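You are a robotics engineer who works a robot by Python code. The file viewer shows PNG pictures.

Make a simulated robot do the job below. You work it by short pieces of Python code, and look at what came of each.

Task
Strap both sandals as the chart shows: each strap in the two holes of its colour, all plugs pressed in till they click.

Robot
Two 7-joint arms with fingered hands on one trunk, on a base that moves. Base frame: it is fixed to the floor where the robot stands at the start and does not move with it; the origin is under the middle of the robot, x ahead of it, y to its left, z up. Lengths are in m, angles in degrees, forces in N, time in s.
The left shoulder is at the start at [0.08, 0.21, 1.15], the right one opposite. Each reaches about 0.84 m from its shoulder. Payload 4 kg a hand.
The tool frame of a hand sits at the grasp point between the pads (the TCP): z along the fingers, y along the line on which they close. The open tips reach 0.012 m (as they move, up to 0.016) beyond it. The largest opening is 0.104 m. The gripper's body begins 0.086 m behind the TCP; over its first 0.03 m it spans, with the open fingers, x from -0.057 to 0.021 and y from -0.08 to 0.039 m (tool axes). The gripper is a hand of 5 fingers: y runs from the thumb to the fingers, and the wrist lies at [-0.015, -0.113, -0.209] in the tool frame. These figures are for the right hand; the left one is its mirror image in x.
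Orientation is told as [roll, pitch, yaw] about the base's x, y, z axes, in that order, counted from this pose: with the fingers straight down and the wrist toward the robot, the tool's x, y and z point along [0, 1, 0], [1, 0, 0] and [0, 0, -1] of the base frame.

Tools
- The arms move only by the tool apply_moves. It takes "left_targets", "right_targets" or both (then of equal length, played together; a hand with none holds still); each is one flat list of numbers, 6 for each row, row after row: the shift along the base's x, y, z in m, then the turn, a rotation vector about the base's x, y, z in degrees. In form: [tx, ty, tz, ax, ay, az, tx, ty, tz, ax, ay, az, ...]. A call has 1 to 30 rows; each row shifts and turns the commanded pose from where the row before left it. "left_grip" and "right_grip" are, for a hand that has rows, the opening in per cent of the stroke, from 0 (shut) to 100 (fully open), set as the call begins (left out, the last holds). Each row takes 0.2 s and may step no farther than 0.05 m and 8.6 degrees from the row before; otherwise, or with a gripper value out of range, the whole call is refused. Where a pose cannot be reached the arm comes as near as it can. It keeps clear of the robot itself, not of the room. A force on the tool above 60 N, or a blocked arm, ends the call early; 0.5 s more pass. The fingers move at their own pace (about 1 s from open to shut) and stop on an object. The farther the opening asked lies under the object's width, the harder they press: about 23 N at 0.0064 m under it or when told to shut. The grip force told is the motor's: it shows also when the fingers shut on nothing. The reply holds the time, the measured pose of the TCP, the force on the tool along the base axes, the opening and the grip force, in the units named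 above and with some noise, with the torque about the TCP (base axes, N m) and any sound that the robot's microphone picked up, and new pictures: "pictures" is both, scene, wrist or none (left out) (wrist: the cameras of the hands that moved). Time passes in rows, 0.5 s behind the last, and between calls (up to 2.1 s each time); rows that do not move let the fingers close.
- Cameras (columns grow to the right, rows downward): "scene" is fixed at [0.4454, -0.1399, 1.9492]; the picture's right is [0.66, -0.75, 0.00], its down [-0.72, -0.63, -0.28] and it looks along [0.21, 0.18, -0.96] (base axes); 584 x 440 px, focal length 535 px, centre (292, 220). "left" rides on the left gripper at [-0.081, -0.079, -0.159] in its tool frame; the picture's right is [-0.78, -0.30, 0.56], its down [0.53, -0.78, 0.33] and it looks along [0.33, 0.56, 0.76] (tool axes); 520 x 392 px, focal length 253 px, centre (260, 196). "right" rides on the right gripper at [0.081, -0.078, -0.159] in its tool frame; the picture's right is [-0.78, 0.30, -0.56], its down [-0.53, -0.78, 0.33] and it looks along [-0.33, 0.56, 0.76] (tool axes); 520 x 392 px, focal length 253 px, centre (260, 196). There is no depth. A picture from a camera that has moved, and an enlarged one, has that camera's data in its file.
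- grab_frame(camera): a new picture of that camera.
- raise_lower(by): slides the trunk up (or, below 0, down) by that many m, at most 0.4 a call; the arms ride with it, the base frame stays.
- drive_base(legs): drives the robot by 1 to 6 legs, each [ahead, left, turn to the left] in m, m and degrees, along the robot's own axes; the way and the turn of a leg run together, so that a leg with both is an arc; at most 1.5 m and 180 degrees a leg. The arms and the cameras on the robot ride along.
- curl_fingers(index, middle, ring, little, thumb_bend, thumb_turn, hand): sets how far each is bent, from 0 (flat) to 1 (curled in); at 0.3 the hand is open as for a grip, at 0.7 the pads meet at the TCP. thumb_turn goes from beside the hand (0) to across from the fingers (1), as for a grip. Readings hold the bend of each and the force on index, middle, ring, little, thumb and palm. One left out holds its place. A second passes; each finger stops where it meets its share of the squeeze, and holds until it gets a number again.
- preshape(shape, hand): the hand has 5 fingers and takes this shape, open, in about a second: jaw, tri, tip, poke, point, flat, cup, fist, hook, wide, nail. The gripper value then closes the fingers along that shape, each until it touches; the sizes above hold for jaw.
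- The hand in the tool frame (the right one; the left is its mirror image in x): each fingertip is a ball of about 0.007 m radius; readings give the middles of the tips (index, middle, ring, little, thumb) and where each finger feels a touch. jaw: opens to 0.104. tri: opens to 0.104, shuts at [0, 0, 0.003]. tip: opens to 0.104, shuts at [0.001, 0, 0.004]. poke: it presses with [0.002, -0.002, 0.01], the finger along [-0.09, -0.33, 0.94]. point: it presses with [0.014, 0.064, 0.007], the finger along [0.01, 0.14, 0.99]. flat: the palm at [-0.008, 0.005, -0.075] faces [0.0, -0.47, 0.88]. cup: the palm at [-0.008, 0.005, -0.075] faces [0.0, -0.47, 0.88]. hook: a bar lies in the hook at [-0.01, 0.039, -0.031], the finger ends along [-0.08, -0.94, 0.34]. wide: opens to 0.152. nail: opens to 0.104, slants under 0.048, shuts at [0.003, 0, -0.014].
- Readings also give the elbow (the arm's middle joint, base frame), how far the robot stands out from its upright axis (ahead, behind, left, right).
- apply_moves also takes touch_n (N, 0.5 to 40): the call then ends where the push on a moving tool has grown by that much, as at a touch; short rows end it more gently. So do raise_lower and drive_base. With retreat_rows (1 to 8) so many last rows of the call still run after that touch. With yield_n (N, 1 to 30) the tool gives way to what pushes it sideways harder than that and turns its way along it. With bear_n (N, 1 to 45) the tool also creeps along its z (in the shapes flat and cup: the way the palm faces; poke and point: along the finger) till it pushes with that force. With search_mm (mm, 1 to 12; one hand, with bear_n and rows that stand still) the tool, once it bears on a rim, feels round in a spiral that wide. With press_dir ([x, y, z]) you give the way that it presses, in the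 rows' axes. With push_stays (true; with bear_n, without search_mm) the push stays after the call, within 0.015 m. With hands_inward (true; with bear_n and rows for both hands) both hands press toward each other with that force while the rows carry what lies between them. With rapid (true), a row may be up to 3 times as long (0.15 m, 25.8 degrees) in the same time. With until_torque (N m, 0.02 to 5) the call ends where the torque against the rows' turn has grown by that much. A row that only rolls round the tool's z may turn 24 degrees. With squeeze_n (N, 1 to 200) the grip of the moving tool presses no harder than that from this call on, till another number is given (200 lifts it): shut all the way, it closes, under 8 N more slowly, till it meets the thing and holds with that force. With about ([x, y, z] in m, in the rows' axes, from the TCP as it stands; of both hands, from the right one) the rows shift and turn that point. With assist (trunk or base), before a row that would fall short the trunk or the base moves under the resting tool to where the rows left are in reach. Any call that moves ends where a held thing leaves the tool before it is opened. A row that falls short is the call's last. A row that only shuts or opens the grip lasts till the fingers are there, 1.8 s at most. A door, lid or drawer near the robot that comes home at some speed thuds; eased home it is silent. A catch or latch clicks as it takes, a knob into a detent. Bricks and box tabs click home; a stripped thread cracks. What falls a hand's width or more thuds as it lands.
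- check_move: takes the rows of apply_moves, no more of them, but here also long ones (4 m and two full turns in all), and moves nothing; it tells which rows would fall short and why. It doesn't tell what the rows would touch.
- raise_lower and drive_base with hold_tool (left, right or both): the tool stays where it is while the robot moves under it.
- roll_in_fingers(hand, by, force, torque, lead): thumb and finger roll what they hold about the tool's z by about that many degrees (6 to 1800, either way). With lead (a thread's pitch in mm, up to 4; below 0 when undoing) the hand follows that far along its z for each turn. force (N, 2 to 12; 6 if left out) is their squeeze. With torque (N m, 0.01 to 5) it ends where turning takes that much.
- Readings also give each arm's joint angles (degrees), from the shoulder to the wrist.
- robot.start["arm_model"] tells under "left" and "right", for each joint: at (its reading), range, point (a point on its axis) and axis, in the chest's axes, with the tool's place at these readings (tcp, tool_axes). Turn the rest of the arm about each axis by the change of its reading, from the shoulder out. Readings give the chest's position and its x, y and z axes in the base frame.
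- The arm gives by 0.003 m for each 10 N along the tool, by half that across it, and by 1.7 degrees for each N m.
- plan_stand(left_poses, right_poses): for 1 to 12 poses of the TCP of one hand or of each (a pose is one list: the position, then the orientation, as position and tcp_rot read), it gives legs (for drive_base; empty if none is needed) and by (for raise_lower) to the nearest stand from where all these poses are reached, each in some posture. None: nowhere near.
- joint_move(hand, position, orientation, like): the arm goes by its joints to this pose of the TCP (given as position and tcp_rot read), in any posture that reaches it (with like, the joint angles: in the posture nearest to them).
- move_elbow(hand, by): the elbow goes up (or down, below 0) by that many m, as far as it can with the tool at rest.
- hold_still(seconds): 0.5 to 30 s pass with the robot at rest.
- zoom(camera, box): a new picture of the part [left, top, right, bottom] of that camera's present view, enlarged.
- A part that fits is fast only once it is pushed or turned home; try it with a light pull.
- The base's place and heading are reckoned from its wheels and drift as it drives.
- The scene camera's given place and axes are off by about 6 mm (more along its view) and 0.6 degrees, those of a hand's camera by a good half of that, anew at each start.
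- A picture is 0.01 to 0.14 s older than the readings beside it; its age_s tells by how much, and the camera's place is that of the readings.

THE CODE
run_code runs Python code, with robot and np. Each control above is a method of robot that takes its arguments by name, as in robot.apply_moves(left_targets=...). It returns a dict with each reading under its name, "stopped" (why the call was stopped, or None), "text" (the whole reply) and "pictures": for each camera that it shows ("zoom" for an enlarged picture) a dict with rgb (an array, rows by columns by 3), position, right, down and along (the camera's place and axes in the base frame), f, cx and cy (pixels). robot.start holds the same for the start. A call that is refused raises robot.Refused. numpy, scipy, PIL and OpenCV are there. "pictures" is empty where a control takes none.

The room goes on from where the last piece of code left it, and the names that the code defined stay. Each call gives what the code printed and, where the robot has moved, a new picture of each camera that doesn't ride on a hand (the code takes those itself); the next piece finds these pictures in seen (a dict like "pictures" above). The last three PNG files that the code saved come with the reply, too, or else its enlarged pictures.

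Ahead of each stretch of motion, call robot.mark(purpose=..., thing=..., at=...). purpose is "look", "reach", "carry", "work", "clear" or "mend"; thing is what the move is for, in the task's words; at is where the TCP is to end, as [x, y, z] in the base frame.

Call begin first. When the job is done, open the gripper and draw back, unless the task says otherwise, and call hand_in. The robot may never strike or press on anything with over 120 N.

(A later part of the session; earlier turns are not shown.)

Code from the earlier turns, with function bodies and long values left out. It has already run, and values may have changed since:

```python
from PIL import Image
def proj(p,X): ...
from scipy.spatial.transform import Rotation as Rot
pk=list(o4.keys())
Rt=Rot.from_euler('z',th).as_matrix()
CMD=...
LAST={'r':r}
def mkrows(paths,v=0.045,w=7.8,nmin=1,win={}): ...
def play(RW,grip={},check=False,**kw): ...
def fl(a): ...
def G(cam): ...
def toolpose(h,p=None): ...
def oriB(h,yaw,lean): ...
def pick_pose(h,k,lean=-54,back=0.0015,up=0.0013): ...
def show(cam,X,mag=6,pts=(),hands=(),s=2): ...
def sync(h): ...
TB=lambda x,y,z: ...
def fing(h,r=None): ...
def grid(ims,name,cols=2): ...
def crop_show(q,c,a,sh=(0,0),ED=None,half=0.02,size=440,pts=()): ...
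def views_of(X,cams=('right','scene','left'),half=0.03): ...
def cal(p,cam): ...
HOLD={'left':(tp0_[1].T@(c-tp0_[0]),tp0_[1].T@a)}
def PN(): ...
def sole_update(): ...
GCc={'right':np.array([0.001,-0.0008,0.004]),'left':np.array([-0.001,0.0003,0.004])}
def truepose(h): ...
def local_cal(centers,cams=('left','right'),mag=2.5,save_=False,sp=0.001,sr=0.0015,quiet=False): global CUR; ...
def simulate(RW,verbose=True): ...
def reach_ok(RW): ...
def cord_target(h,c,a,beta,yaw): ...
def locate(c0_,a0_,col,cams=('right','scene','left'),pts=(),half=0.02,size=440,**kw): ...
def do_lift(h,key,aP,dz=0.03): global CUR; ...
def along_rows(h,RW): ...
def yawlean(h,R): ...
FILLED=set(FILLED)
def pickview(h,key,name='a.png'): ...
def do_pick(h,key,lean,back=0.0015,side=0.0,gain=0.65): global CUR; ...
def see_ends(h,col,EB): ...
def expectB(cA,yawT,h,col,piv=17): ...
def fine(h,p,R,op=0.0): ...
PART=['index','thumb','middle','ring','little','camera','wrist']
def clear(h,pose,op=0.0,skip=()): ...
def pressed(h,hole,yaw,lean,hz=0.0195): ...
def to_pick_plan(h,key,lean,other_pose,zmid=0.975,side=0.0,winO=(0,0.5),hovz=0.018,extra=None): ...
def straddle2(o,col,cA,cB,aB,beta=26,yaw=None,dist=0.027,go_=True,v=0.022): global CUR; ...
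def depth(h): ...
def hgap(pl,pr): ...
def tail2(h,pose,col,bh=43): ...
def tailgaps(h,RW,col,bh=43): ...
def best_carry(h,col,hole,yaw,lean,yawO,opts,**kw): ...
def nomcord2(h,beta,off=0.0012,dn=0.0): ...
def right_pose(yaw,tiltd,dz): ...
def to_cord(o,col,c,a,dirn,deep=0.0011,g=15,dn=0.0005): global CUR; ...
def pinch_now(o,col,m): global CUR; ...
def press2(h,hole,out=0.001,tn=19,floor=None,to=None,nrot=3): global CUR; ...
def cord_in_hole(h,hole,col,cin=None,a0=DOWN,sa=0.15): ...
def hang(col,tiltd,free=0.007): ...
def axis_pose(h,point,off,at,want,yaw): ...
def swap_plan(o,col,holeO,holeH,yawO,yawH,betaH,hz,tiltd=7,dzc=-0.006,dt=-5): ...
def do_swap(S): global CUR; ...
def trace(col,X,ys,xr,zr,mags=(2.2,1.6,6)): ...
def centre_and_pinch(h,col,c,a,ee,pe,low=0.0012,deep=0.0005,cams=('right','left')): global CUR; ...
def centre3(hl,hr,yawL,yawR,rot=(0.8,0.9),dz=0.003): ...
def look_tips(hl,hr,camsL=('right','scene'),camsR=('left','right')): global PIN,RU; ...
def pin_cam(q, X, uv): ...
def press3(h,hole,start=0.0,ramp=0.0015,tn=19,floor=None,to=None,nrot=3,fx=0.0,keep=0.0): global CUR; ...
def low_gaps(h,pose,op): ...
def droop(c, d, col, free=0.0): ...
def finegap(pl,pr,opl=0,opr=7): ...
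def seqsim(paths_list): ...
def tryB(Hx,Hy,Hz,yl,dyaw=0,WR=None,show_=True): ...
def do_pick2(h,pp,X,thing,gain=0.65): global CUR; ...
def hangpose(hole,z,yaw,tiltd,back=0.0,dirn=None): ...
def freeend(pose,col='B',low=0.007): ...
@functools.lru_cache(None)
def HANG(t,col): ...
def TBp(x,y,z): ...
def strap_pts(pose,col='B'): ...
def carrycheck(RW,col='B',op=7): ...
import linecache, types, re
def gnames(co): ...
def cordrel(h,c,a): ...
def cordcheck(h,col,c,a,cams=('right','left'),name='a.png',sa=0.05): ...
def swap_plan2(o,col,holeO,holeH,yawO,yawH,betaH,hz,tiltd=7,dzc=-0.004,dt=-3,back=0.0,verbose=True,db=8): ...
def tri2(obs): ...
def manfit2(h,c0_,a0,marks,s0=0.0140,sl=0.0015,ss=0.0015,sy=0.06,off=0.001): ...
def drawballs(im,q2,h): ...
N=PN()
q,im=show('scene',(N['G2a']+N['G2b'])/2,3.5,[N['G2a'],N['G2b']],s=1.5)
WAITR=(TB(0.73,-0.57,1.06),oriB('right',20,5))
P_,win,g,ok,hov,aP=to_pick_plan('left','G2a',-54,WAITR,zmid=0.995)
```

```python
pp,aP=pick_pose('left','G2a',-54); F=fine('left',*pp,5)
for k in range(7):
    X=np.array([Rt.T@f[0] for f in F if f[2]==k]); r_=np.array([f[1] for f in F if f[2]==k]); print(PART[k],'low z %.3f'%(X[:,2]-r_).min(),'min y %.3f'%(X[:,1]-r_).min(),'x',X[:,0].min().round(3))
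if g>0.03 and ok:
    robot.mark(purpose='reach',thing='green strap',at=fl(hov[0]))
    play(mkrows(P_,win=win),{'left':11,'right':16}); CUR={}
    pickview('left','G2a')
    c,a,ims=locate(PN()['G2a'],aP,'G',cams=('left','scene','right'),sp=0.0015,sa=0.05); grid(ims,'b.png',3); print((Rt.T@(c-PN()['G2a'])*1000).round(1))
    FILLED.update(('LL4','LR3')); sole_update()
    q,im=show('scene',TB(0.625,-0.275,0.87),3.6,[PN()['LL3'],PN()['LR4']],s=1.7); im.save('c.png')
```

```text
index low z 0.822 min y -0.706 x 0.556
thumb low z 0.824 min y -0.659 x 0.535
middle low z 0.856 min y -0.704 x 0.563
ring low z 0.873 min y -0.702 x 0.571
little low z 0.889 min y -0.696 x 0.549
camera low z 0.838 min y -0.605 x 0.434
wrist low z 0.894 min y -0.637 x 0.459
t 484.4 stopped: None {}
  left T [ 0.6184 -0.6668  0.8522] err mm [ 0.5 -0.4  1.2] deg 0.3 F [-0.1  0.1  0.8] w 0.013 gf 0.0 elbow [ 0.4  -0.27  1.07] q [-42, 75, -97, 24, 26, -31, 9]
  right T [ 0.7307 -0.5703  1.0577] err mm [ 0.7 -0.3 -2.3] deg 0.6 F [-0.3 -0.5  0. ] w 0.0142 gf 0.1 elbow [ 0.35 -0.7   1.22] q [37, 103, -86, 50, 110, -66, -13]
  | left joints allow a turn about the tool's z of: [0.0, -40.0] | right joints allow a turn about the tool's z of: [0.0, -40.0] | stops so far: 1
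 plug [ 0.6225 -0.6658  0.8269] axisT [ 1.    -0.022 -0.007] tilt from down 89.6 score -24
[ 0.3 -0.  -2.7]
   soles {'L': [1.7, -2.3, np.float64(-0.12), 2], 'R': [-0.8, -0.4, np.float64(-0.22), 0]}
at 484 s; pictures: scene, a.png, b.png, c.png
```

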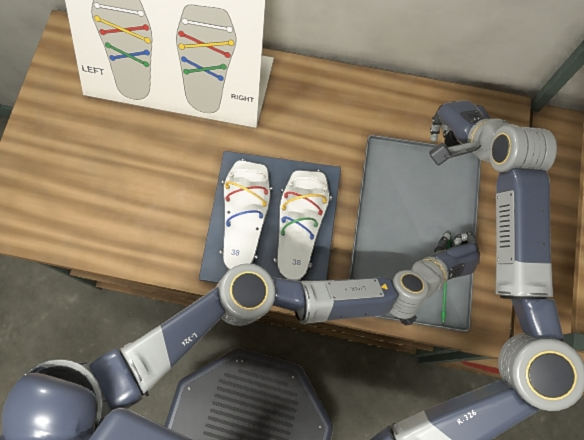

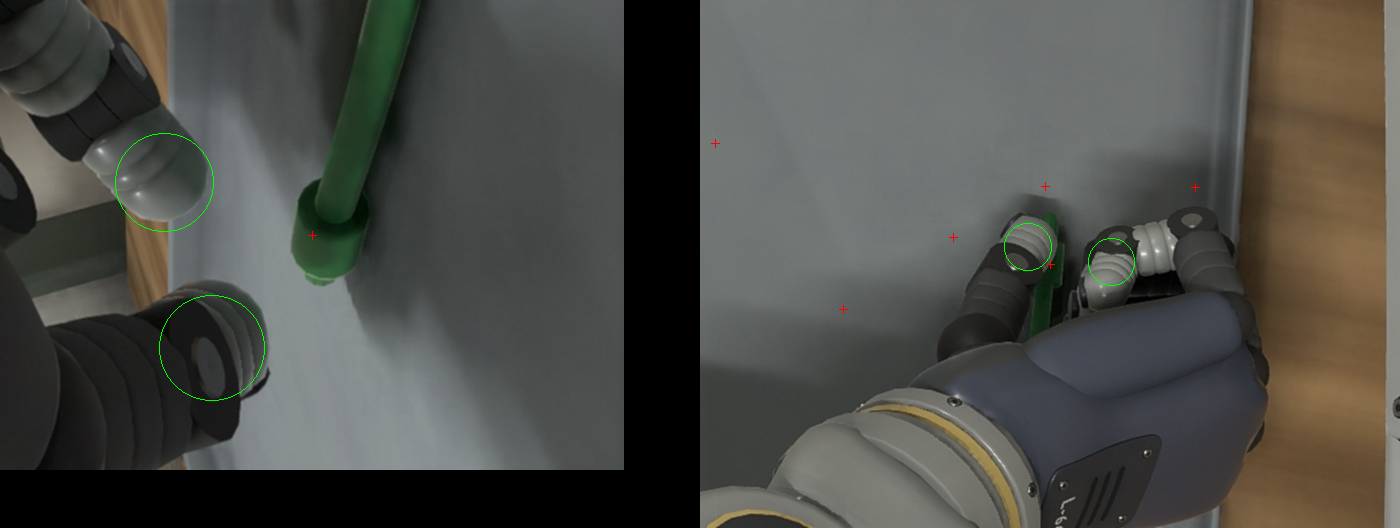

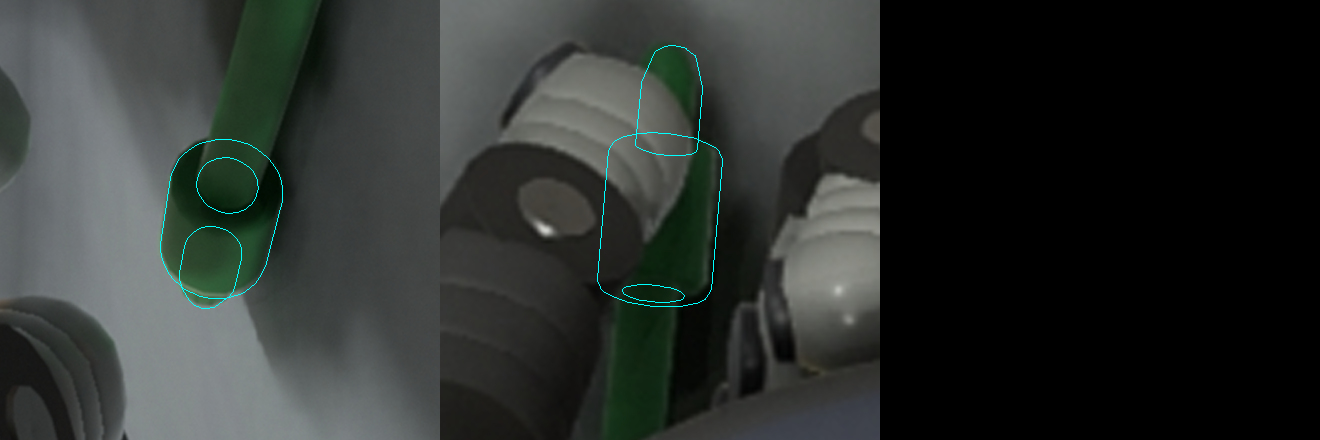

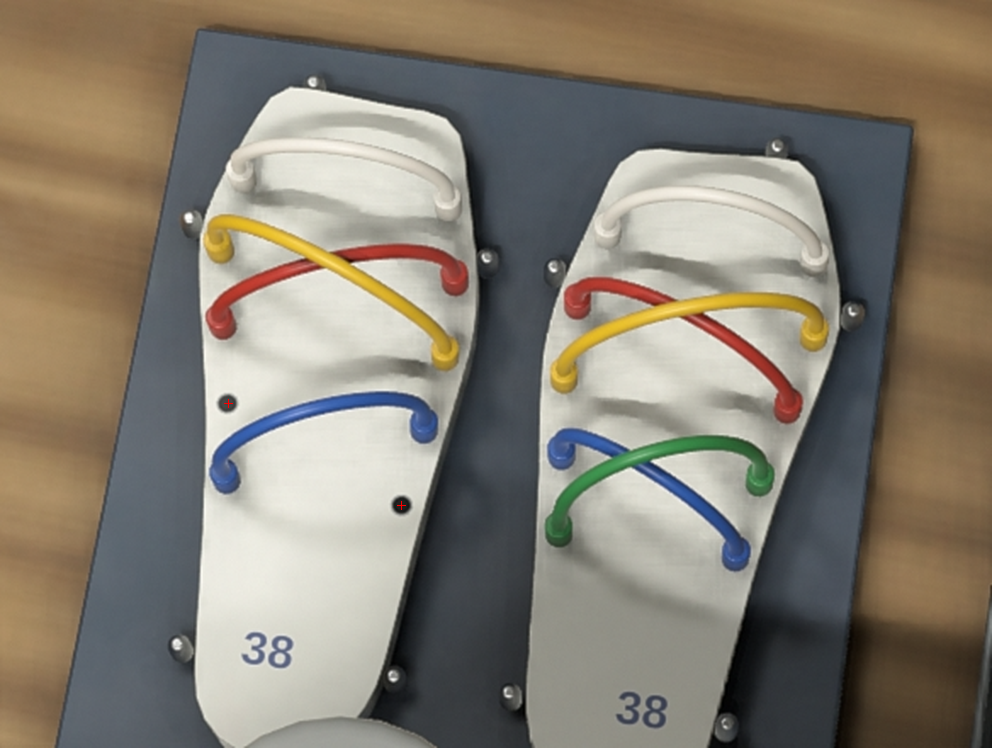

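```python
for k in pk: print(k,(Rt.T@PN()[k]).round(3),end='; ')
print()
camp=Rt.T@np.array(G('left')['position']); print('left cam',camp.round(4))
ims=[]
for cam,mag in (('scene',6),('right',3)):
    X=TB(0.44,-0.59,0.85); full=cal(G(cam),cam); print(cam,proj(full,X).round(0))
    try:
        q,im=show(cam,X,mag,[Rt@camp],s=1.3); ims.append(im)
    except Exception as e: print(e)
grid(ims,'a.png',2)
Image.fromarray(np.asarray(G('left')['rgb']).astype(np.uint8)).resize((1040,784),Image.BICUBIC).save('left.png')
Image.fromarray(np.asarray(G('right')['rgb']).astype(np.uint8)).resize((1040,784),Image.BICUBIC).save('right.png')
```

```text
W1a [ 0.806 -0.522  0.829]; W1b [ 0.809 -0.657  0.829]; W2a [ 0.732 -0.557  0.829]; W2b [ 0.647 -0.663  0.829]; R1a [ 0.797 -0.679  0.83 ]; R1b [ 0.653 -0.708  0.83 ]; B1a [ 0.767 -0.476  0.829]; B1b [ 0.62  -0.487  0.829]; Y1a [ 0.76  -0.528  0.829]; Y1b [ 0.596 -0.527  0.829]; G1a [ 0.645 -0.562  0.829]; G1b [ 0.487 -0.512  0.829]; R2a [ 0.599 -0.605  0.829]; R2b [ 0.455 -0.582  0.83 ]; Y2a [ 0.626 -0.636  0.83 ]; Y2b [ 0.463 -0.634  0.83 ]; G2a [ 0.622 -0.666  0.83 ]; G2b [ 0.457 -0.664  0.829]; B2a [ 0.534 -0.553  0.829]; B2b [ 0.533 -0.7    0.83 ]; 
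left cam [ 0.4426 -0.5851  0.8779]
scene [410. 317.]
right [-87. 599.]
at 484 s; pictures: a.png, left.png, right.png
```

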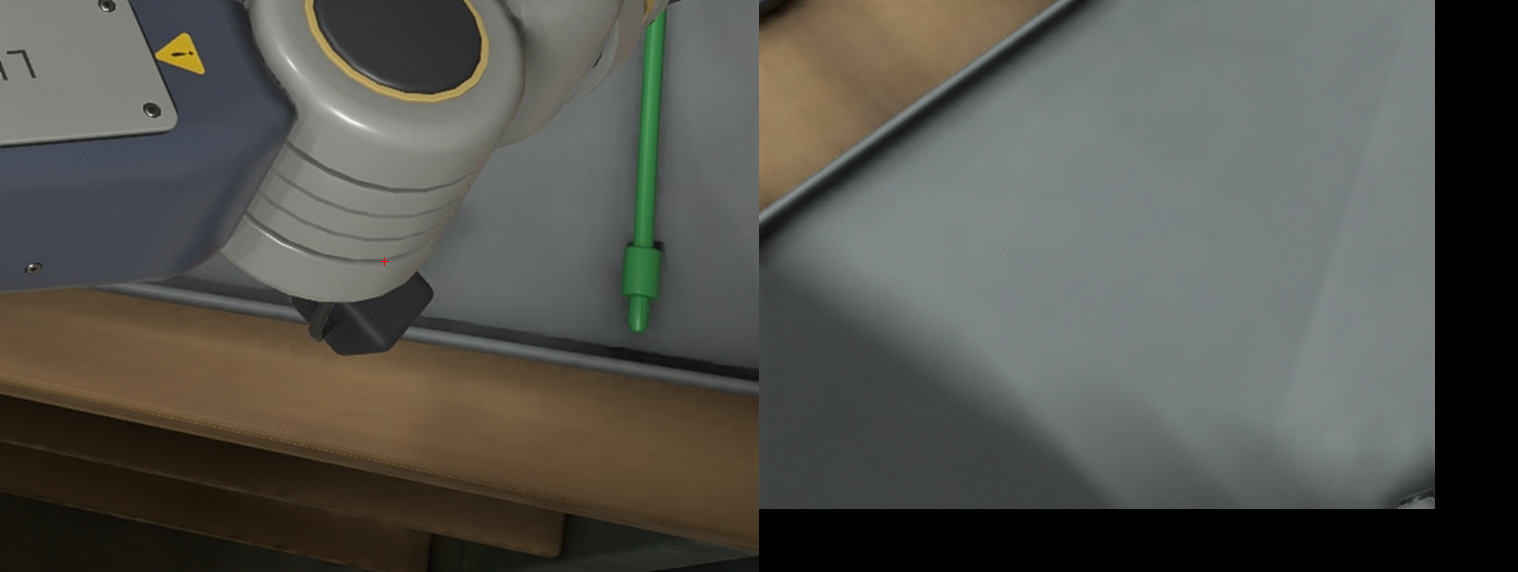

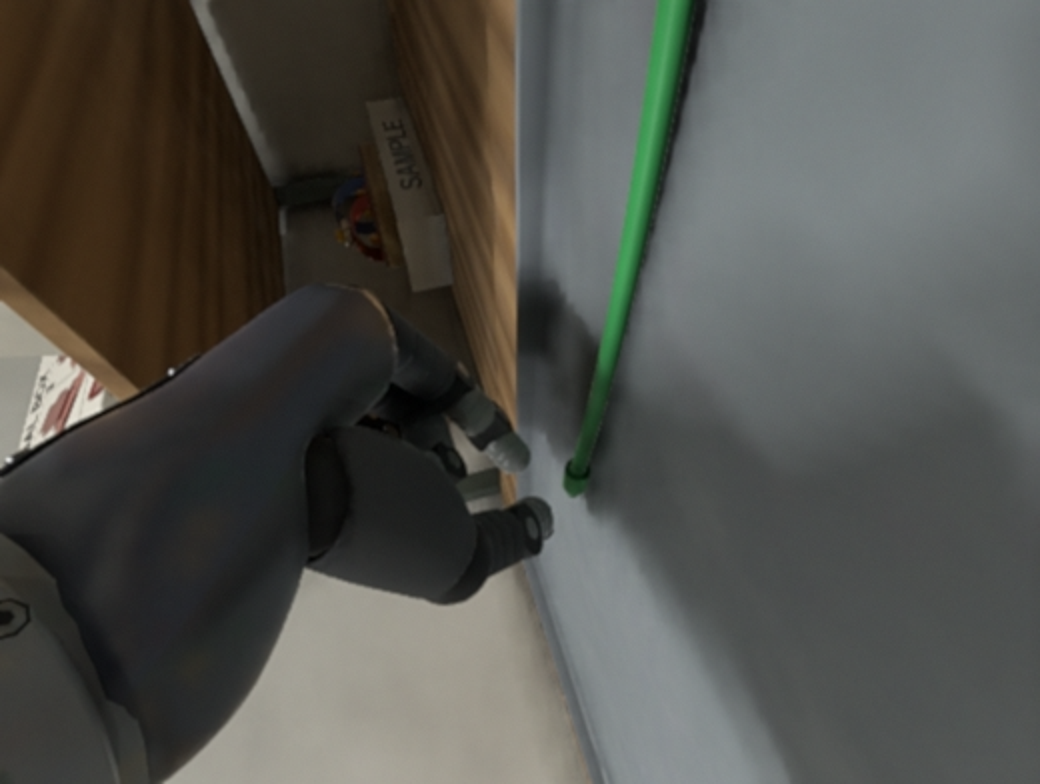

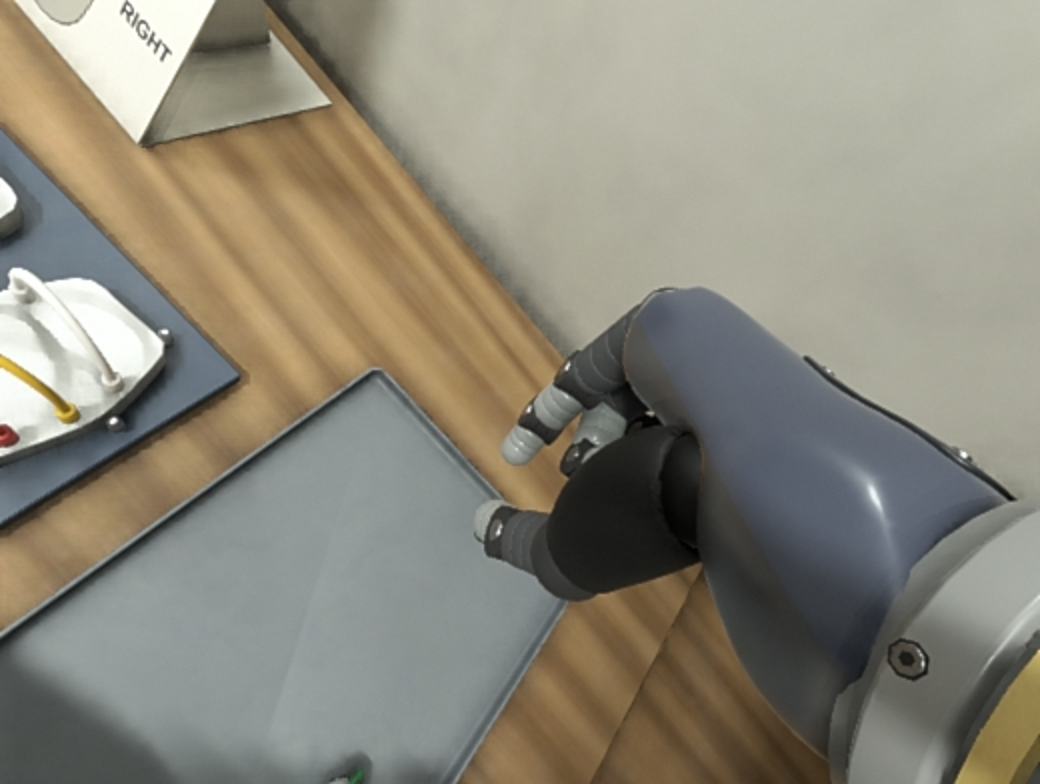

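```python
q=cal(G('left'),'left')
def ray(q,u,v): d=q['along']+(u-q['cx'])/q['f']*np.array(q['right'])+(v-q['cy'])/q['f']*np.array(q['down']); return Rt.T@np.array(q['position']),Rt.T@d
for u,v in ((516.5/2,20/2),(517/2,200/2),(517/2,380/2)):
    o_,d=ray(q,u,v); X=o_+d*(-0.718-o_[1])/d[1]; print(X.round(4))
```

```text
[ 0.4903 -0.718   0.8345]
[ 0.5356 -0.718   0.8345]
[ 0.6231 -0.718   0.8347]
at 484 s; pictures: none, as the robot has not moved
```

```python
aP,e=do_pick('left','G2a',-53); fing('left'); pickview('left','G2a'); print(LAST['r']['left_contact_force'],LAST['r']['left_ft_torque'])
```

```text
t 486.5 stopped: stopped in row 7 (left hand): the force on the tool changed by as much as was asked; the commanded pose now lies on the row's line, as far along as the tool got {}
  left T [ 0.6171 -0.6653  0.8345] err mm [-0.8  1.2  3.5] deg 0.4 F [-0.8 -0.1  1.6] w 0.0105 gf 0.0 elbow [ 0.39 -0.27  1.07] q [-44, 73, -98, 20, 28, -28, 10]
  | left joints allow a turn about the tool's z of: [0.0, 0.0] | stops so far: 1 | stopped in row 7 (left hand): the force on the tool changed by as much as was asked; the commanded pose now lies on the row's line, as far along as the tool got
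   pinch - plug [-1.2  0.2  1.6] along -1.2 side -0.2
   idx [-1.4 12.4  5.2] thumb [ -0.1 -14.2   2.5] forces [1.6, 0.0, 0.1, 0.1, 0.0, 0.1] [('left_touch', [[-0.0034, 0.0154, 0.0124], None, None, None, None])]
[-0.6, -0.5, 1.6] [-0.01, -0.01, -0.04]
at 486 s; pictures: scene, a.png
```

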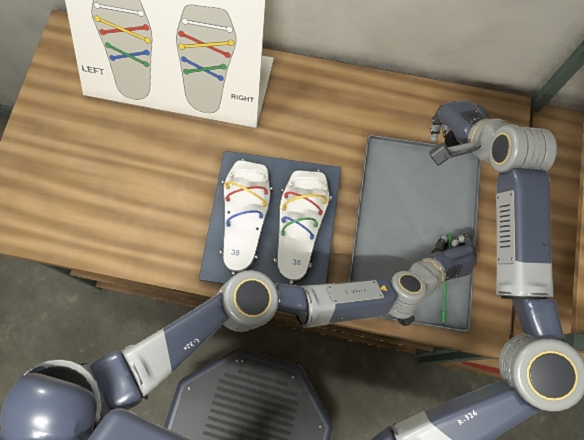

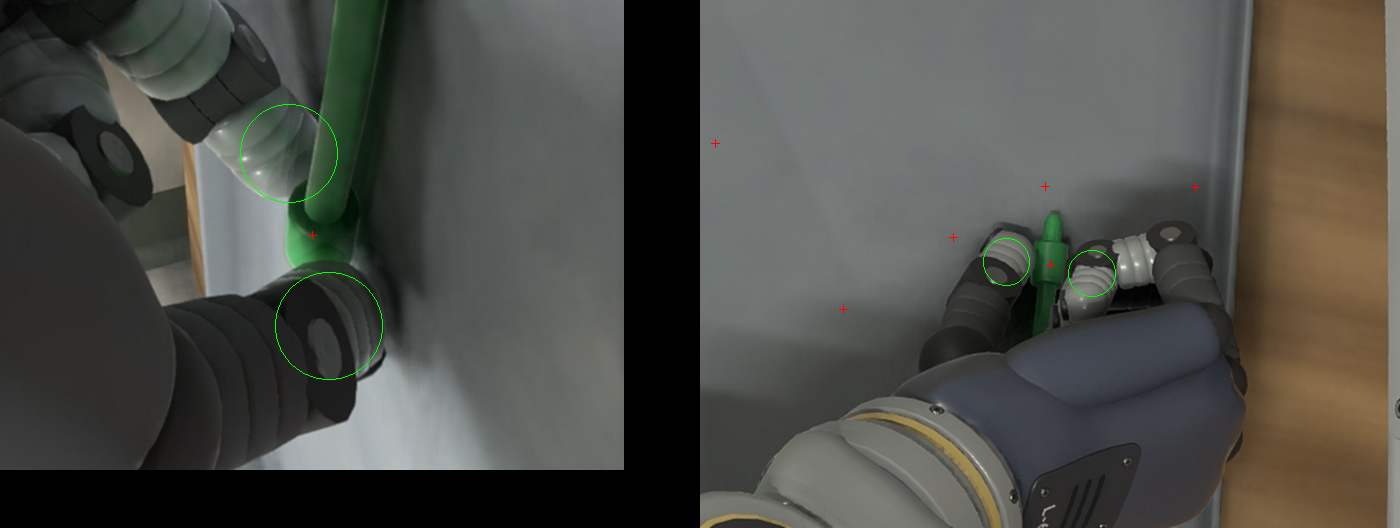

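```python
tp,tR=toolpose('left'); HOLD['left']=(tR.T@(PN()['G2a']-tp),tR.T@aP); print(HOLD['left'])
N=PN(); chG=N['LR4']-N['LL3']; chG/=np.linalg.norm(chG); print((Rt.T@chG).round(3))
def phase1(yaw,lean,splay,yawO,betaO,hz=0.135,dx=0.011,dy=0.025,bh=45):
    h='left'; s=1; cA=PN()['LL3']+TB(dx,dy,hz); R=oriB(h,yaw,lean); aA=R@np.array([s*np.sin(np.radians(bh)),0,np.cos(np.radians(bh))]); R=Rot.from_rotvec(aA*np.radians(splay*s)).as_matrix()@R
    tgt=(cA-R@HOLD[h][0],R); cB,aB,dirn=expectB(cA,yaw,h,'G',bh-lean); gp=cord_target('right',cB,aB,betaO,yawO)
    return hgap(tgt,gp),np.round(yawlean('left',R)),np.round(yawlean('right',gp[1])),(Rt.T@cB).round(3),clear('right',gp,7)[0][0]
for lean in (34,38):
  for splay in (-15,0,15):
    for yo in (-23,-5,12):
        print(lean,splay,yo,phase1(-23,lean,splay,yo,17))
Hs=dict(HOLD); nomcord2('right',19,0.001,-0.001)
for yo in (-23,-8,8,20):
    print('swap',yo,[(yh,round(swap_plan2('right','G','LR4','LL3',yo,yh,42,0.108,8,back=0.012,verbose=False)[0],3)) for yh in (-38,-23,-8)])
HOLD.update(Hs)
```

```text
(array([-0.00055786, -0.00039712,  0.00539976]), array([ 0.59981353, -0.00306222,  0.80013396]))
[-0.385 -0.923  0.   ]
34 -15 -23 (np.float64(0.010483205085039148), array([-10.,  34.,  -3.]), array([-23.,  -1.,  -0.]), array([ 0.579, -0.246,  0.92 ]), (np.float64(18.7), 'LB', 'index'))
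34 -15 -5 (np.float64(0.01626578511816155), array([-10.,  34.,  -3.]), array([-7., -0.,  5.]), array([ 0.579, -0.246,  0.92 ]), (np.float64(15.3), 'LB', 'index'))
34 -15 12 (np.float64(0.02486307007277881), array([-10.,  34.,  -3.]), array([ 9.,  2., 10.]), array([ 0.579, -0.246,  0.92 ]), (np.float64(12.5), 'LB', 'index'))
34 0 -23 (np.float64(0.026635846428197534), array([-23.,  34.,   0.]), array([-23.,  -1.,  -0.]), array([ 0.579, -0.246,  0.92 ]), (np.float64(18.7), 'LB', 'index'))
34 0 -5 (np.float64(0.032841793364069755), array([-23.,  34.,   0.]), array([-7., -0.,  5.]), array([ 0.579, -0.246,  0.92 ]), (np.float64(15.3), 'LB', 'index'))
34 0 12 (np.float64(0.038245212986155935), array([-23.,  34.,   0.]), array([ 9.,  2., 10.]), array([ 0.579, -0.246,  0.92 ]), (np.float64(12.5), 'LB', 'index'))
34 15 -23 (np.float64(0.04026679896531679), array([-36.,  34.,   3.]), array([-23.,  -1.,  -0.]), array([ 0.579, -0.246,  0.92 ]), (np.float64(18.7), 'LB', 'index'))
34 15 -5 (np.float64(0.044834269356477), array([-36.,  34.,   3.]), array([-7., -0.,  5.]), array([ 0.579, -0.246,  0.92 ]), (np.float64(15.3), 'LB', 'index'))
34 15 12 (np.float64(0.03763402186906788), array([-36.,  34.,   3.]), array([ 9.,  2., 10.]), array([ 0.579, -0.246,  0.92 ]), (np.float64(12.5), 'LB', 'index'))
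38 -15 -23 (np.float64(0.012930818779999794), array([-10.,  38.,  -2.]), array([-23.,  -2.,  -0.]), array([ 0.579, -0.246,  0.924]), (np.float64(21.8), 'LB', 'index'))
38 -15 -5 (np.float64(0.01894276453908104), array([-10.,  38.,  -2.]), array([-7., -1.,  5.]), array([ 0.579, -0.246,  0.924]), (np.float64(18.5), 'LB', 'index'))
38 -15 12 (np.float64(0.030330382276065226), array([-10.,  38.,  -2.]), array([ 9.,  1., 10.]), array([ 0.579, -0.246,  0.924]), (np.float64(15.7), 'LB', 'index'))
38 0 -23 (np.float64(0.027356285720844222), array([-23.,  38.,  -0.]), array([-23.,  -2.,  -0.]), array([ 0.579, -0.246,  0.924]), (np.float64(21.8), 'LB', 'index'))
38 0 -5 (np.float64(0.0366388731681247), array([-23.,  38.,  -0.]), array([-7., -1.,  5.]), array([ 0.579, -0.246,  0.924]), (np.float64(18.5), 'LB', 'index'))
38 0 12 (np.float64(0.03842418770352429), array([-23.,  38.,  -0.]), array([ 9.,  1., 10.]), array([ 0.579, -0.246,  0.924]), (np.float64(15.7), 'LB', 'index'))
38 15 -23 (np.float64(0.042539015892492094), array([-36.,  38.,   2.]), array([-23.,  -2.,  -0.]), array([ 0.579, -0.246,  0.924]), (np.float64(21.8), 'LB', 'index'))
38 15 -5 (np.float64(0.045006336553845686), array([-36.,  38.,   2.]), array([-7., -1.,  5.]), array([ 0.579, -0.246,  0.924]), (np.float64(18.5), 'LB', 'index'))
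38 15 12 (np.float64(0.03781147181319641), array([-36.,  38.,   2.]), array([ 9.,  1., 10.]), array([ 0.579, -0.246,  0.924]), (np.float64(15.7), 'LB', 'index'))
swap -23 [(-38, np.float64(0.01)), (-23, np.float64(0.001)), (-8, np.float64(0.001))]
swap -8 [(-38, np.float64(0.03)), (-23, np.float64(0.018)), (-8, np.float64(0.011))]
swap 8 [(-38, np.float64(0.052)), (-23, np.float64(0.038)), (-8, np.float64(0.028))]
swap 20 [(-38, np.float64(0.062)), (-23, np.float64(0.054)), (-8, np.float64(0.042))]
at 486 s; pictures: none, as the robot has not moved
```

```python
sync('left'); sync('right'); keepL=[x.copy() for x in CMD['left']]
CMD['left'][0]=CMD['left'][0]+np.array([0,0,0.03])-np.r_[aP[:2]*0.003,0]
wpsG=[(TB(0.585,-0.63,0.94),oriB('left',-91,-38)),(TB(0.595,-0.49,1.052),oriB('left',-62,-2)),(TB(0.615,-0.25,1.055),oriB('left',-32,27))]
pre1=[(TB(0.66,-0.44,1.02),oriB('right',8,2))]
res=best_carry('left','G','LL3',-23,36,-5,[(wpsG,pre1,(0.5,1),(0,1)),(wpsG,pre1,(0.55,1),(0,0.95)),(wpsG,None,(0.55,1),(0,1))],betaO=17,hz=0.142,splay=3,bh=45,dx=0.010,dy=0.022)
g,RW,tgt,EB=res[0]; print(simulate(RW)); tailgaps('left',RW,'G',45)
print('right arch gaps',[clear('right',p_,7)[0][0][0] for p_ in along_rows('right',RW)][-8:],(Rt.T@along_rows('right',RW)[-1][0]).round(3))
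CMD['left']=keepL
```

```text
(0.5, 1) (0, 1) 18 rows gap 0.034
(0.55, 1) (0, 0.95) 20 rows gap 0.033
(0.55, 1) (0, 1) 20 rows gap 0.034
  sim left 18 rows q [56, 63, -59, 92, 88, -77, 18] err 0.0000 margin 29 elbow [0.35 0.15 1.01] gaps: table 0.115 post 0.139 shelf 0.088
  sim right 18 rows q [6, 115, -111, 95, 81, -67, 92] err 0.0000 margin 7 elbow [ 0.4  -0.55  1.29] gaps: table 0.256 post 0.090 shelf 0.128
  arm-arm gap min 0.034 at row 7, end 0.068
0.033889722853615176
      0 [0.543, -0.659, 0.72] 0.317 0.38
      1 [0.527, -0.645, 0.752] 0.294 0.357
      2 [0.511, -0.627, 0.79] 0.27 0.332
      3 [0.506, -0.611, 0.816] 0.25 0.313
      4 [0.505, -0.594, 0.839] 0.232 0.296
      5 [0.505, -0.578, 0.86] 0.216 0.28
      6 [0.506, -0.563, 0.883] 0.202 0.265
      7 [0.507, -0.549, 0.907] 0.19 0.251
      8 [0.51, -0.531, 0.927] 0.177 0.239
      9 [0.515, -0.5, 0.937] 0.15 0.225
      10 [0.521, -0.464, 0.943] 0.12 0.199
      11 [0.529, -0.429, 0.947] 0.091 0.165
      12 [0.538, -0.393, 0.953] 0.069 0.128
      13 [0.55, -0.359, 0.957] 0.05 0.09
      14 [0.56, -0.325, 0.953] 0.035 0.058
      15 [0.566, -0.291, 0.934] 0.03 0.045
      16 [0.572, -0.265, 0.921] 0.035 0.043
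      17 [0.576, -0.254, 0.915] 0.024 0.039
right arch gaps [np.float64(198.9), np.float64(157.9), np.float64(119.4), np.float64(85.1), np.float64(57.3), np.float64(38.4), np.float64(33.7), np.float64(37.8)] [ 0.564 -0.284  0.955]
at 486 s; pictures: none, as the robot has not moved
```

```python
h='left'; robot.mark(purpose='reach',thing='green strap',at=fl(CMD[h][0]))
r=play({h:np.array([[0,0,-0.0005,0,0,0],np.zeros(6),np.zeros(6)])},{h:0},squeeze_n=4.8); fing(h); print(depth(h))
f=np.array(r[h+'_fingertips']); F=r[h+'_finger forces']
if 0.0168<f[0,1]-f[4,1]<0.0225 and F[0]>1.5 and F[4]>1.5:
    do_lift(h,'G2a',aP); print(depth(h),HOLD[h])
pickview('left','G2a')
```

```text
t 488.0 stopped: None {}
  left T [ 0.617  -0.6654  0.835 ] err mm [-1.2  0.8  2.2] deg 0.2 F [ 0.  -0.5  2.1] w 0.0036 gf 4.8 elbow [ 0.39 -0.27  1.07] q [-44, 73, -98, 20, 28, -28, 10]
  | left joints allow a turn about the tool's z of: [0.0, 0.0] | stops so far: 1
   idx [-0.4  7.8  4.4] thumb [ -0.2 -12.4   3.2] forces [4.8, 0.0, 0.0, 0.1, 3.7, 0.0] [('left_touch', [[-0.003, 0.0052, 0.0071], None, None, None, [-0.0019, -0.006, 0.0034]])]
('gap 20.2 touch offset', array([-2.2,  1.9,  1.4]))
t 489.3 stopped: None {}
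  left T [ 0.6151 -0.6646  0.8648] err mm [-0.2  1.6  2. ] deg 0.3 F [ 0.7 -0.1  0.3] w 0.0015 gf 2.6 elbow [ 0.41 -0.26  1.09] q [-41, 76, -97, 28, 29, -33, 8]
  | left joints allow a turn about the tool's z of: [0.0, -50.0] | stops so far: 1
   idx [-0.4  7.8  4.4] thumb [ -0.2 -12.4   3.2] forces [3.0, 0.1, 0.0, 0.0, 3.0, 0.0] [('left_touch', [[-0.0013, 0.0021, 0.0055], None, None, None, [-0.0016, -0.0055, 0.0053]])]
('gap 20.2 touch offset', array([-1.2,  0.6,  1.6])) (array([-0.00097121, -0.00055029,  0.00569974]), array([ 0.59964534, -0.00273877,  0.80026118]))
at 489 s; pictures: scene, a.png
```

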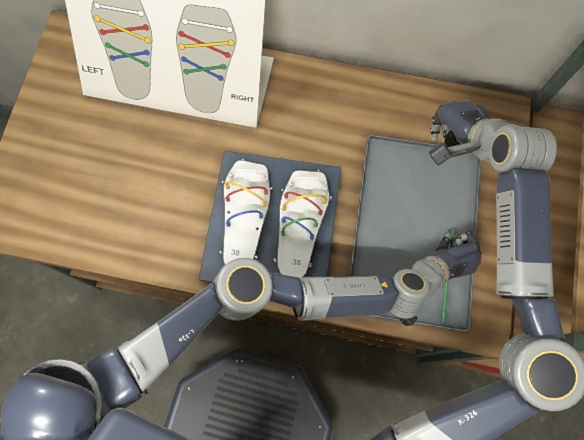

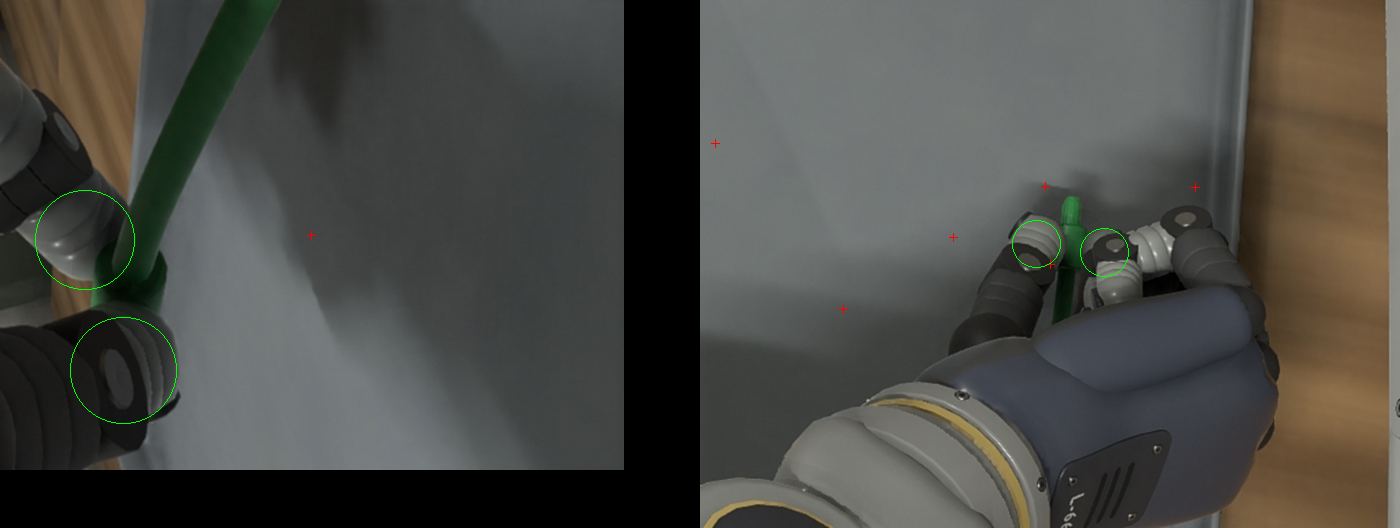

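```python
sync('right'); HC=[PN()['LL3'],PN()['LR4']]
res=best_carry('left','G','LL3',-23,36,-5,[(wpsG,pre1,(0.5,1),(0,1))],betaO=17,hz=0.142,splay=3,bh=45,dx=0.010,dy=0.022)
g,RW,tgt,EB=res[0]; g=simulate(RW)
if g>0.025 and reach_ok(RW):
    robot.mark(purpose='carry',thing='green strap',at=fl(tgt[0]))
    r=play(RW,{'right':16}); CUR={}; fing('left'); print('  ',depth('left')); local_cal(HC)
    cA,aA,cB,aB=see_ends('left','G',EB)
```

```text
(0.5, 1) (0, 1) 18 rows gap 0.034
  sim left 18 rows q [55, 62, -58, 92, 87, -78, 18] err 0.0000 margin 30 elbow [0.36 0.15 1.  ] gaps: table 0.113 post 0.139 shelf 0.089
  sim right 18 rows q [6, 115, -111, 95, 81, -67, 92] err 0.0000 margin 7 elbow [ 0.4  -0.55  1.29] gaps: table 0.256 post 0.090 shelf 0.128
  arm-arm gap min 0.034 at row 7, end 0.068
t 494.2 stopped: None {}
  left T [ 0.6195 -0.157   0.9965] err mm [ 1.6 -1.3 -1.9] deg 0.3 F [-0.  -0.2 -1.1] w 0.0015 gf 3.2 elbow [0.36 0.15 1.  ] q [56, 63, -58, 92, 88, -78, 19]
  right T [ 0.5665 -0.2851  0.9534] err mm [ 2.6 -0.8 -1.5] deg 0.1 F [-0.   0.1 -0.5] w 0.0142 gf 0.0 elbow [ 0.42 -0.58  1.23] q [10, 104, -98, 95, 71, -79, 88]
  | left joints allow a turn about the tool's z of: [100.0, -150.0] | right joints allow a turn about the tool's z of: [110.0, -160.0] | stops so far: 1
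   idx [-0.4  7.8  4.4] thumb [  0.3 -10.5   2. ] forces [3.6, 0.1, 0.0, 0.0, 3.5, 0.0] [('left_touch', [[-0.0018, 0.004, 0.0065], None, None, None, [-0.0021, -0.0058, 0.006]])]
   ('gap 18.3 touch offset', array([-1.9,  0.5,  3.1]))
   corr left 2 holes [ 0.6  0.4 -0.1] rms 0.40 | right 2 holes [-0.9  0.7 -0.3] rms 0.43
 plug [ 0.6159 -0.1607  0.9919] axisT [ 0.08   0.237 -0.968] tilt from down 14.5 score 11
   in tool [-2.2 -0.8  7.7] [ 0.772 -0.016  0.635] beta 51
   coarse [ 0.5831 -0.2549  0.9272]
 plug [ 0.5826 -0.2563  0.9227] axisT [-0.115 -0.315 -0.942] tilt from down 19.6 score 25
at 495 s; pictures: scene, a.png, b.png
```

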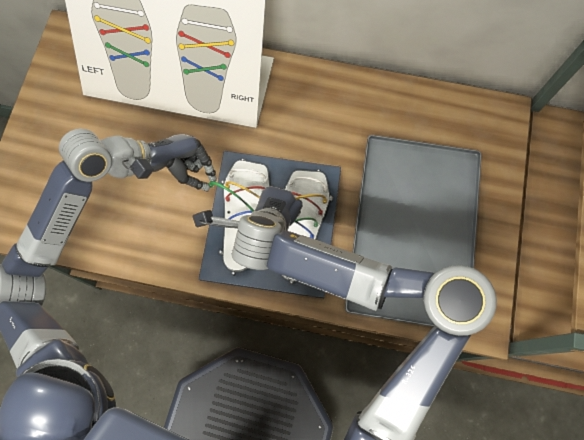

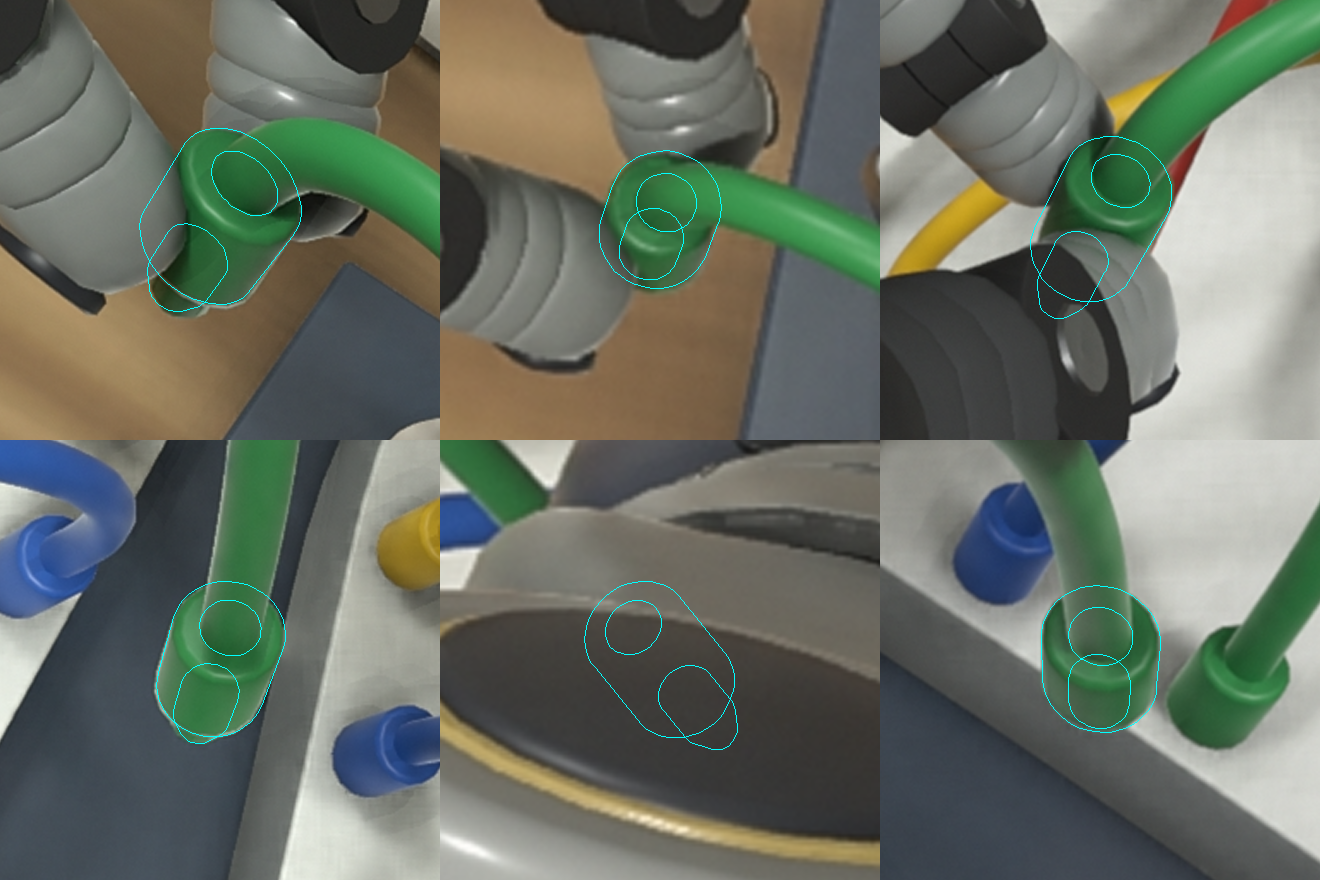

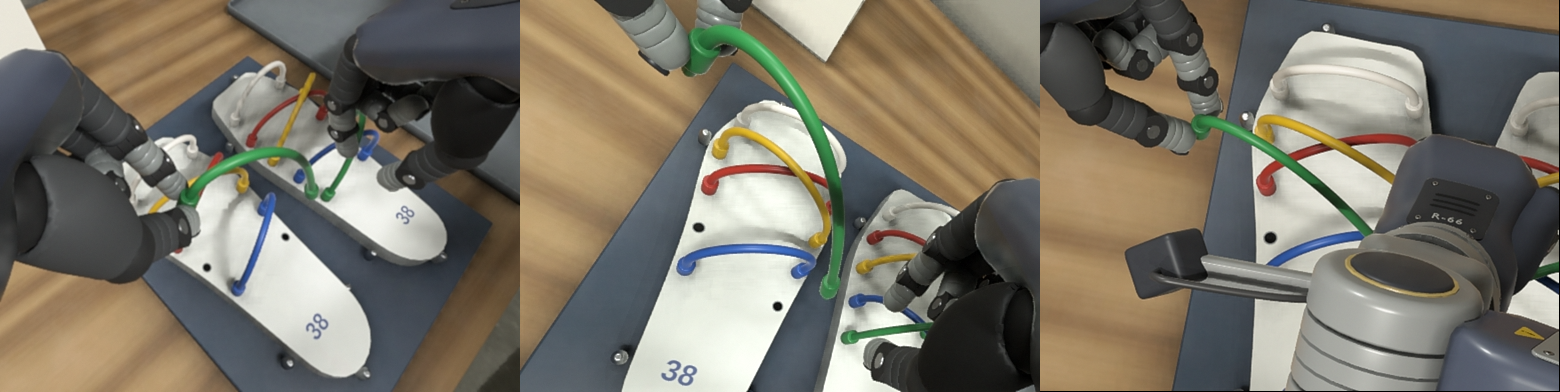

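```python
out=straddle2('right','G',cB-TB(-0.2,-0.98,0),cB,aB,beta=16,yaw=-6,dist=0.019)
if out:
    c,a,ee,pe=cordcheck('right','G',out[0],aB,sa=0.05)
    if abs(ee[1])<0.004 and abs(ee[0])<0.006:
        c,a,ee,pe=centre_and_pinch('right','G',c,a,ee,pe,low=0.001)
print(depth('left'))
```

```text
sim right 2 rows q [1, 102, -102, 86, 70, -80, 88] err 0.0000 margin 21 elbow [ 0.43 -0.53  1.22] gaps: table 0.240 post 0.197 shelf 0.231
  arm-arm gap min 0.045 at row 1, end 0.045
   yaw -6 yaw/lean [-7. -3.  4.]
   plug gaps [np.float64(11.7), np.float64(4.4)]
t 495.7 stopped: None {}
  right T [ 0.582  -0.2542  0.9406] err mm [-3.2 -1.6  0.2] deg 0.4 F [-1.4 -0.1  0.6] w 0.0142 gf 0.2 elbow [ 0.43 -0.54  1.21] q [1, 102, -100, 87, 69, -81, 88]
  | right joints allow a turn about the tool's z of: [90.0, -160.0] | stops so far: 1
   corr left 2 holes [-0.2  0.6 -0.2] rms 0.36 | right 2 holes [-0.8  1.7  0. ] rms 0.69
 plug [ 0.5843 -0.2584  0.9218] axisT [-0.073 -0.349 -0.934] tilt from down 20.9 score 13
   cord - pinch T [ 4.2 -1.2 -1.7] tool [-0.6  4.4  1.4]
 plug [ 0.5844 -0.2587  0.9214] axisT [-0.092 -0.326 -0.941] tilt from down 19.8 score 15
   rel: along 2.1 toward tips -0.5 side 4.9 beta 17
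t 496.4 stopped: None {}
  right T [ 0.5859 -0.2553  0.9377] err mm [-3.1 -1.1  0.6] deg 0.3 F [ 0.2 -0.5 -0.1] w 0.0142 gf 0.1 elbow [ 0.43 -0.53  1.22] q [1, 101, -102, 86, 68, -80, 88]
  | right joints allow a turn about the tool's z of: [90.0, -150.0] | stops so far: 1
   corr left 2 holes [-0.2  0.9 -0.1] rms 0.39 | right 2 holes [-0.1  0.2  0.3] rms 0.35
 plug [ 0.5845 -0.2582  0.923 ] axisT [-0.078 -0.366 -0.927] tilt from down 22.0 score 12
   rel: along -3.5 toward tips -0.7 side -1.2 beta 18
('gap 18.3 touch offset', array([-2.4, -0. ,  2.4]))
at 496 s; pictures: scene, a.png
```

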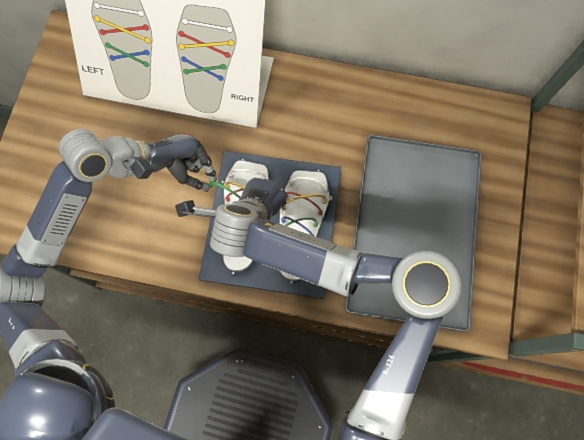

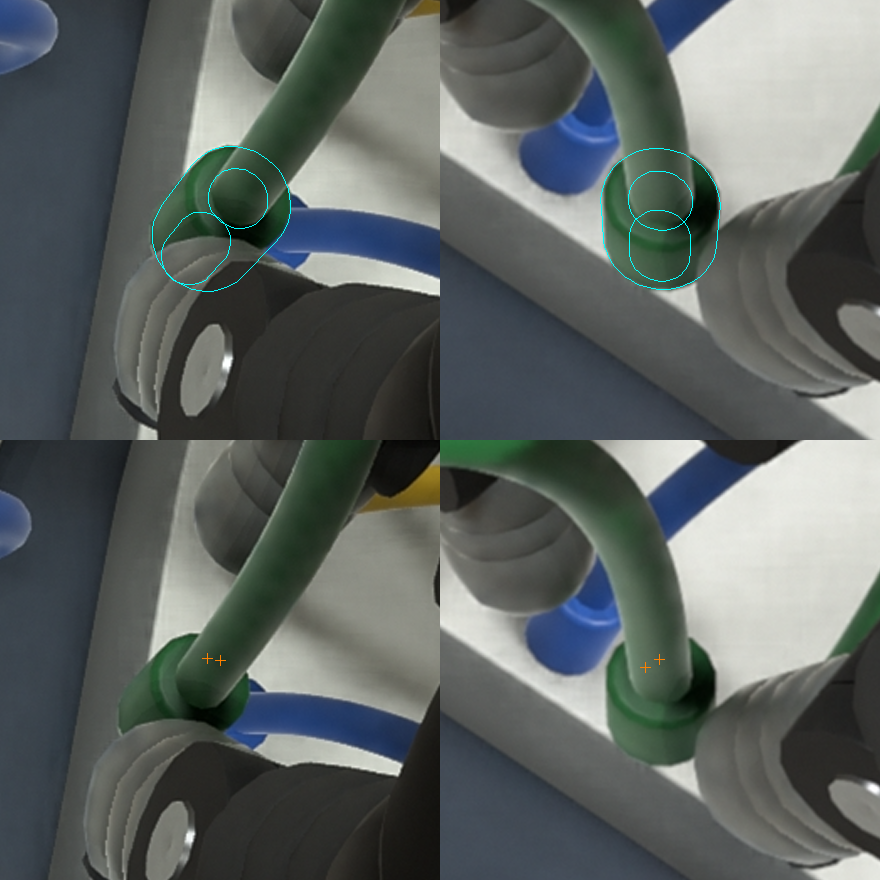

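```python
pinch_now('right','G',-a*0.0014); print(depth('left'))
nomcord2('right',18,0.0005,-0.0018)
tp,tR=truepose('right'); cN=tp+tR@HOLD['right'][0]; aN=tR@HOLD['right'][1]; pin=tp+tR@GCc['right']
grid([crop_show(q,cN,aN,pts=[pin],size=520) for q in views_of(cN,('right','left'))],'a.png',2)
for k in CMD: CMD[k]=list(truepose(k))
for yo,yh in ((2,-20),(6,-12),(6,-20),(12,-12)):
    print(yo,yh,swap_plan2('right','G','LR4','LL3',yo,yh,42,0.110,8,back=0.008,verbose=False))
```

```text
t 497.4 stopped: None {}
  right T [ 0.5869 -0.2544  0.9394] err mm [-2.2 -0.7  1. ] deg 0.3 F [ 0.6 -0.4  0.7] w 0.0 gf 6.1 elbow [ 0.43 -0.53  1.22] q [1, 101, -102, 86, 69, -80, 88]
  | right joints allow a turn about the tool's z of: [90.0, -150.0] | stops so far: 1
   idx [0.4 8.3 4.8] thumb [ 0.2 -7.7  3.7] forces [0.0, 0.0, 0.0, 0.1, 0.1, 0.1] []
   pinch y right 0.4
('gap 18.3 touch offset', array([-2. , -0.6,  2.2]))
2 -20 (np.float64(0.025745435494482504), array([ 1., 11.,  3.]), array([-21.,  23.,  -1.]), (np.float64(10.8), 'LR', 'index'))
6 -12 (np.float64(0.02529502684200106), array([ 5., 11.,  4.]), array([-15.,  23.,  -4.]), (np.float64(11.7), 'LR', 'index'))
6 -20 (np.float64(0.030971064784206578), array([ 5., 11.,  4.]), array([-21.,  23.,  -1.]), (np.float64(10.8), 'LR', 'index'))
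12 -12 (np.float64(0.0328041471786584), array([11., 11.,  5.]), array([-15.,  23.,  -4.]), (np.float64(11.7), 'LR', 'index'))
at 498 s; pictures: scene, a.png
```

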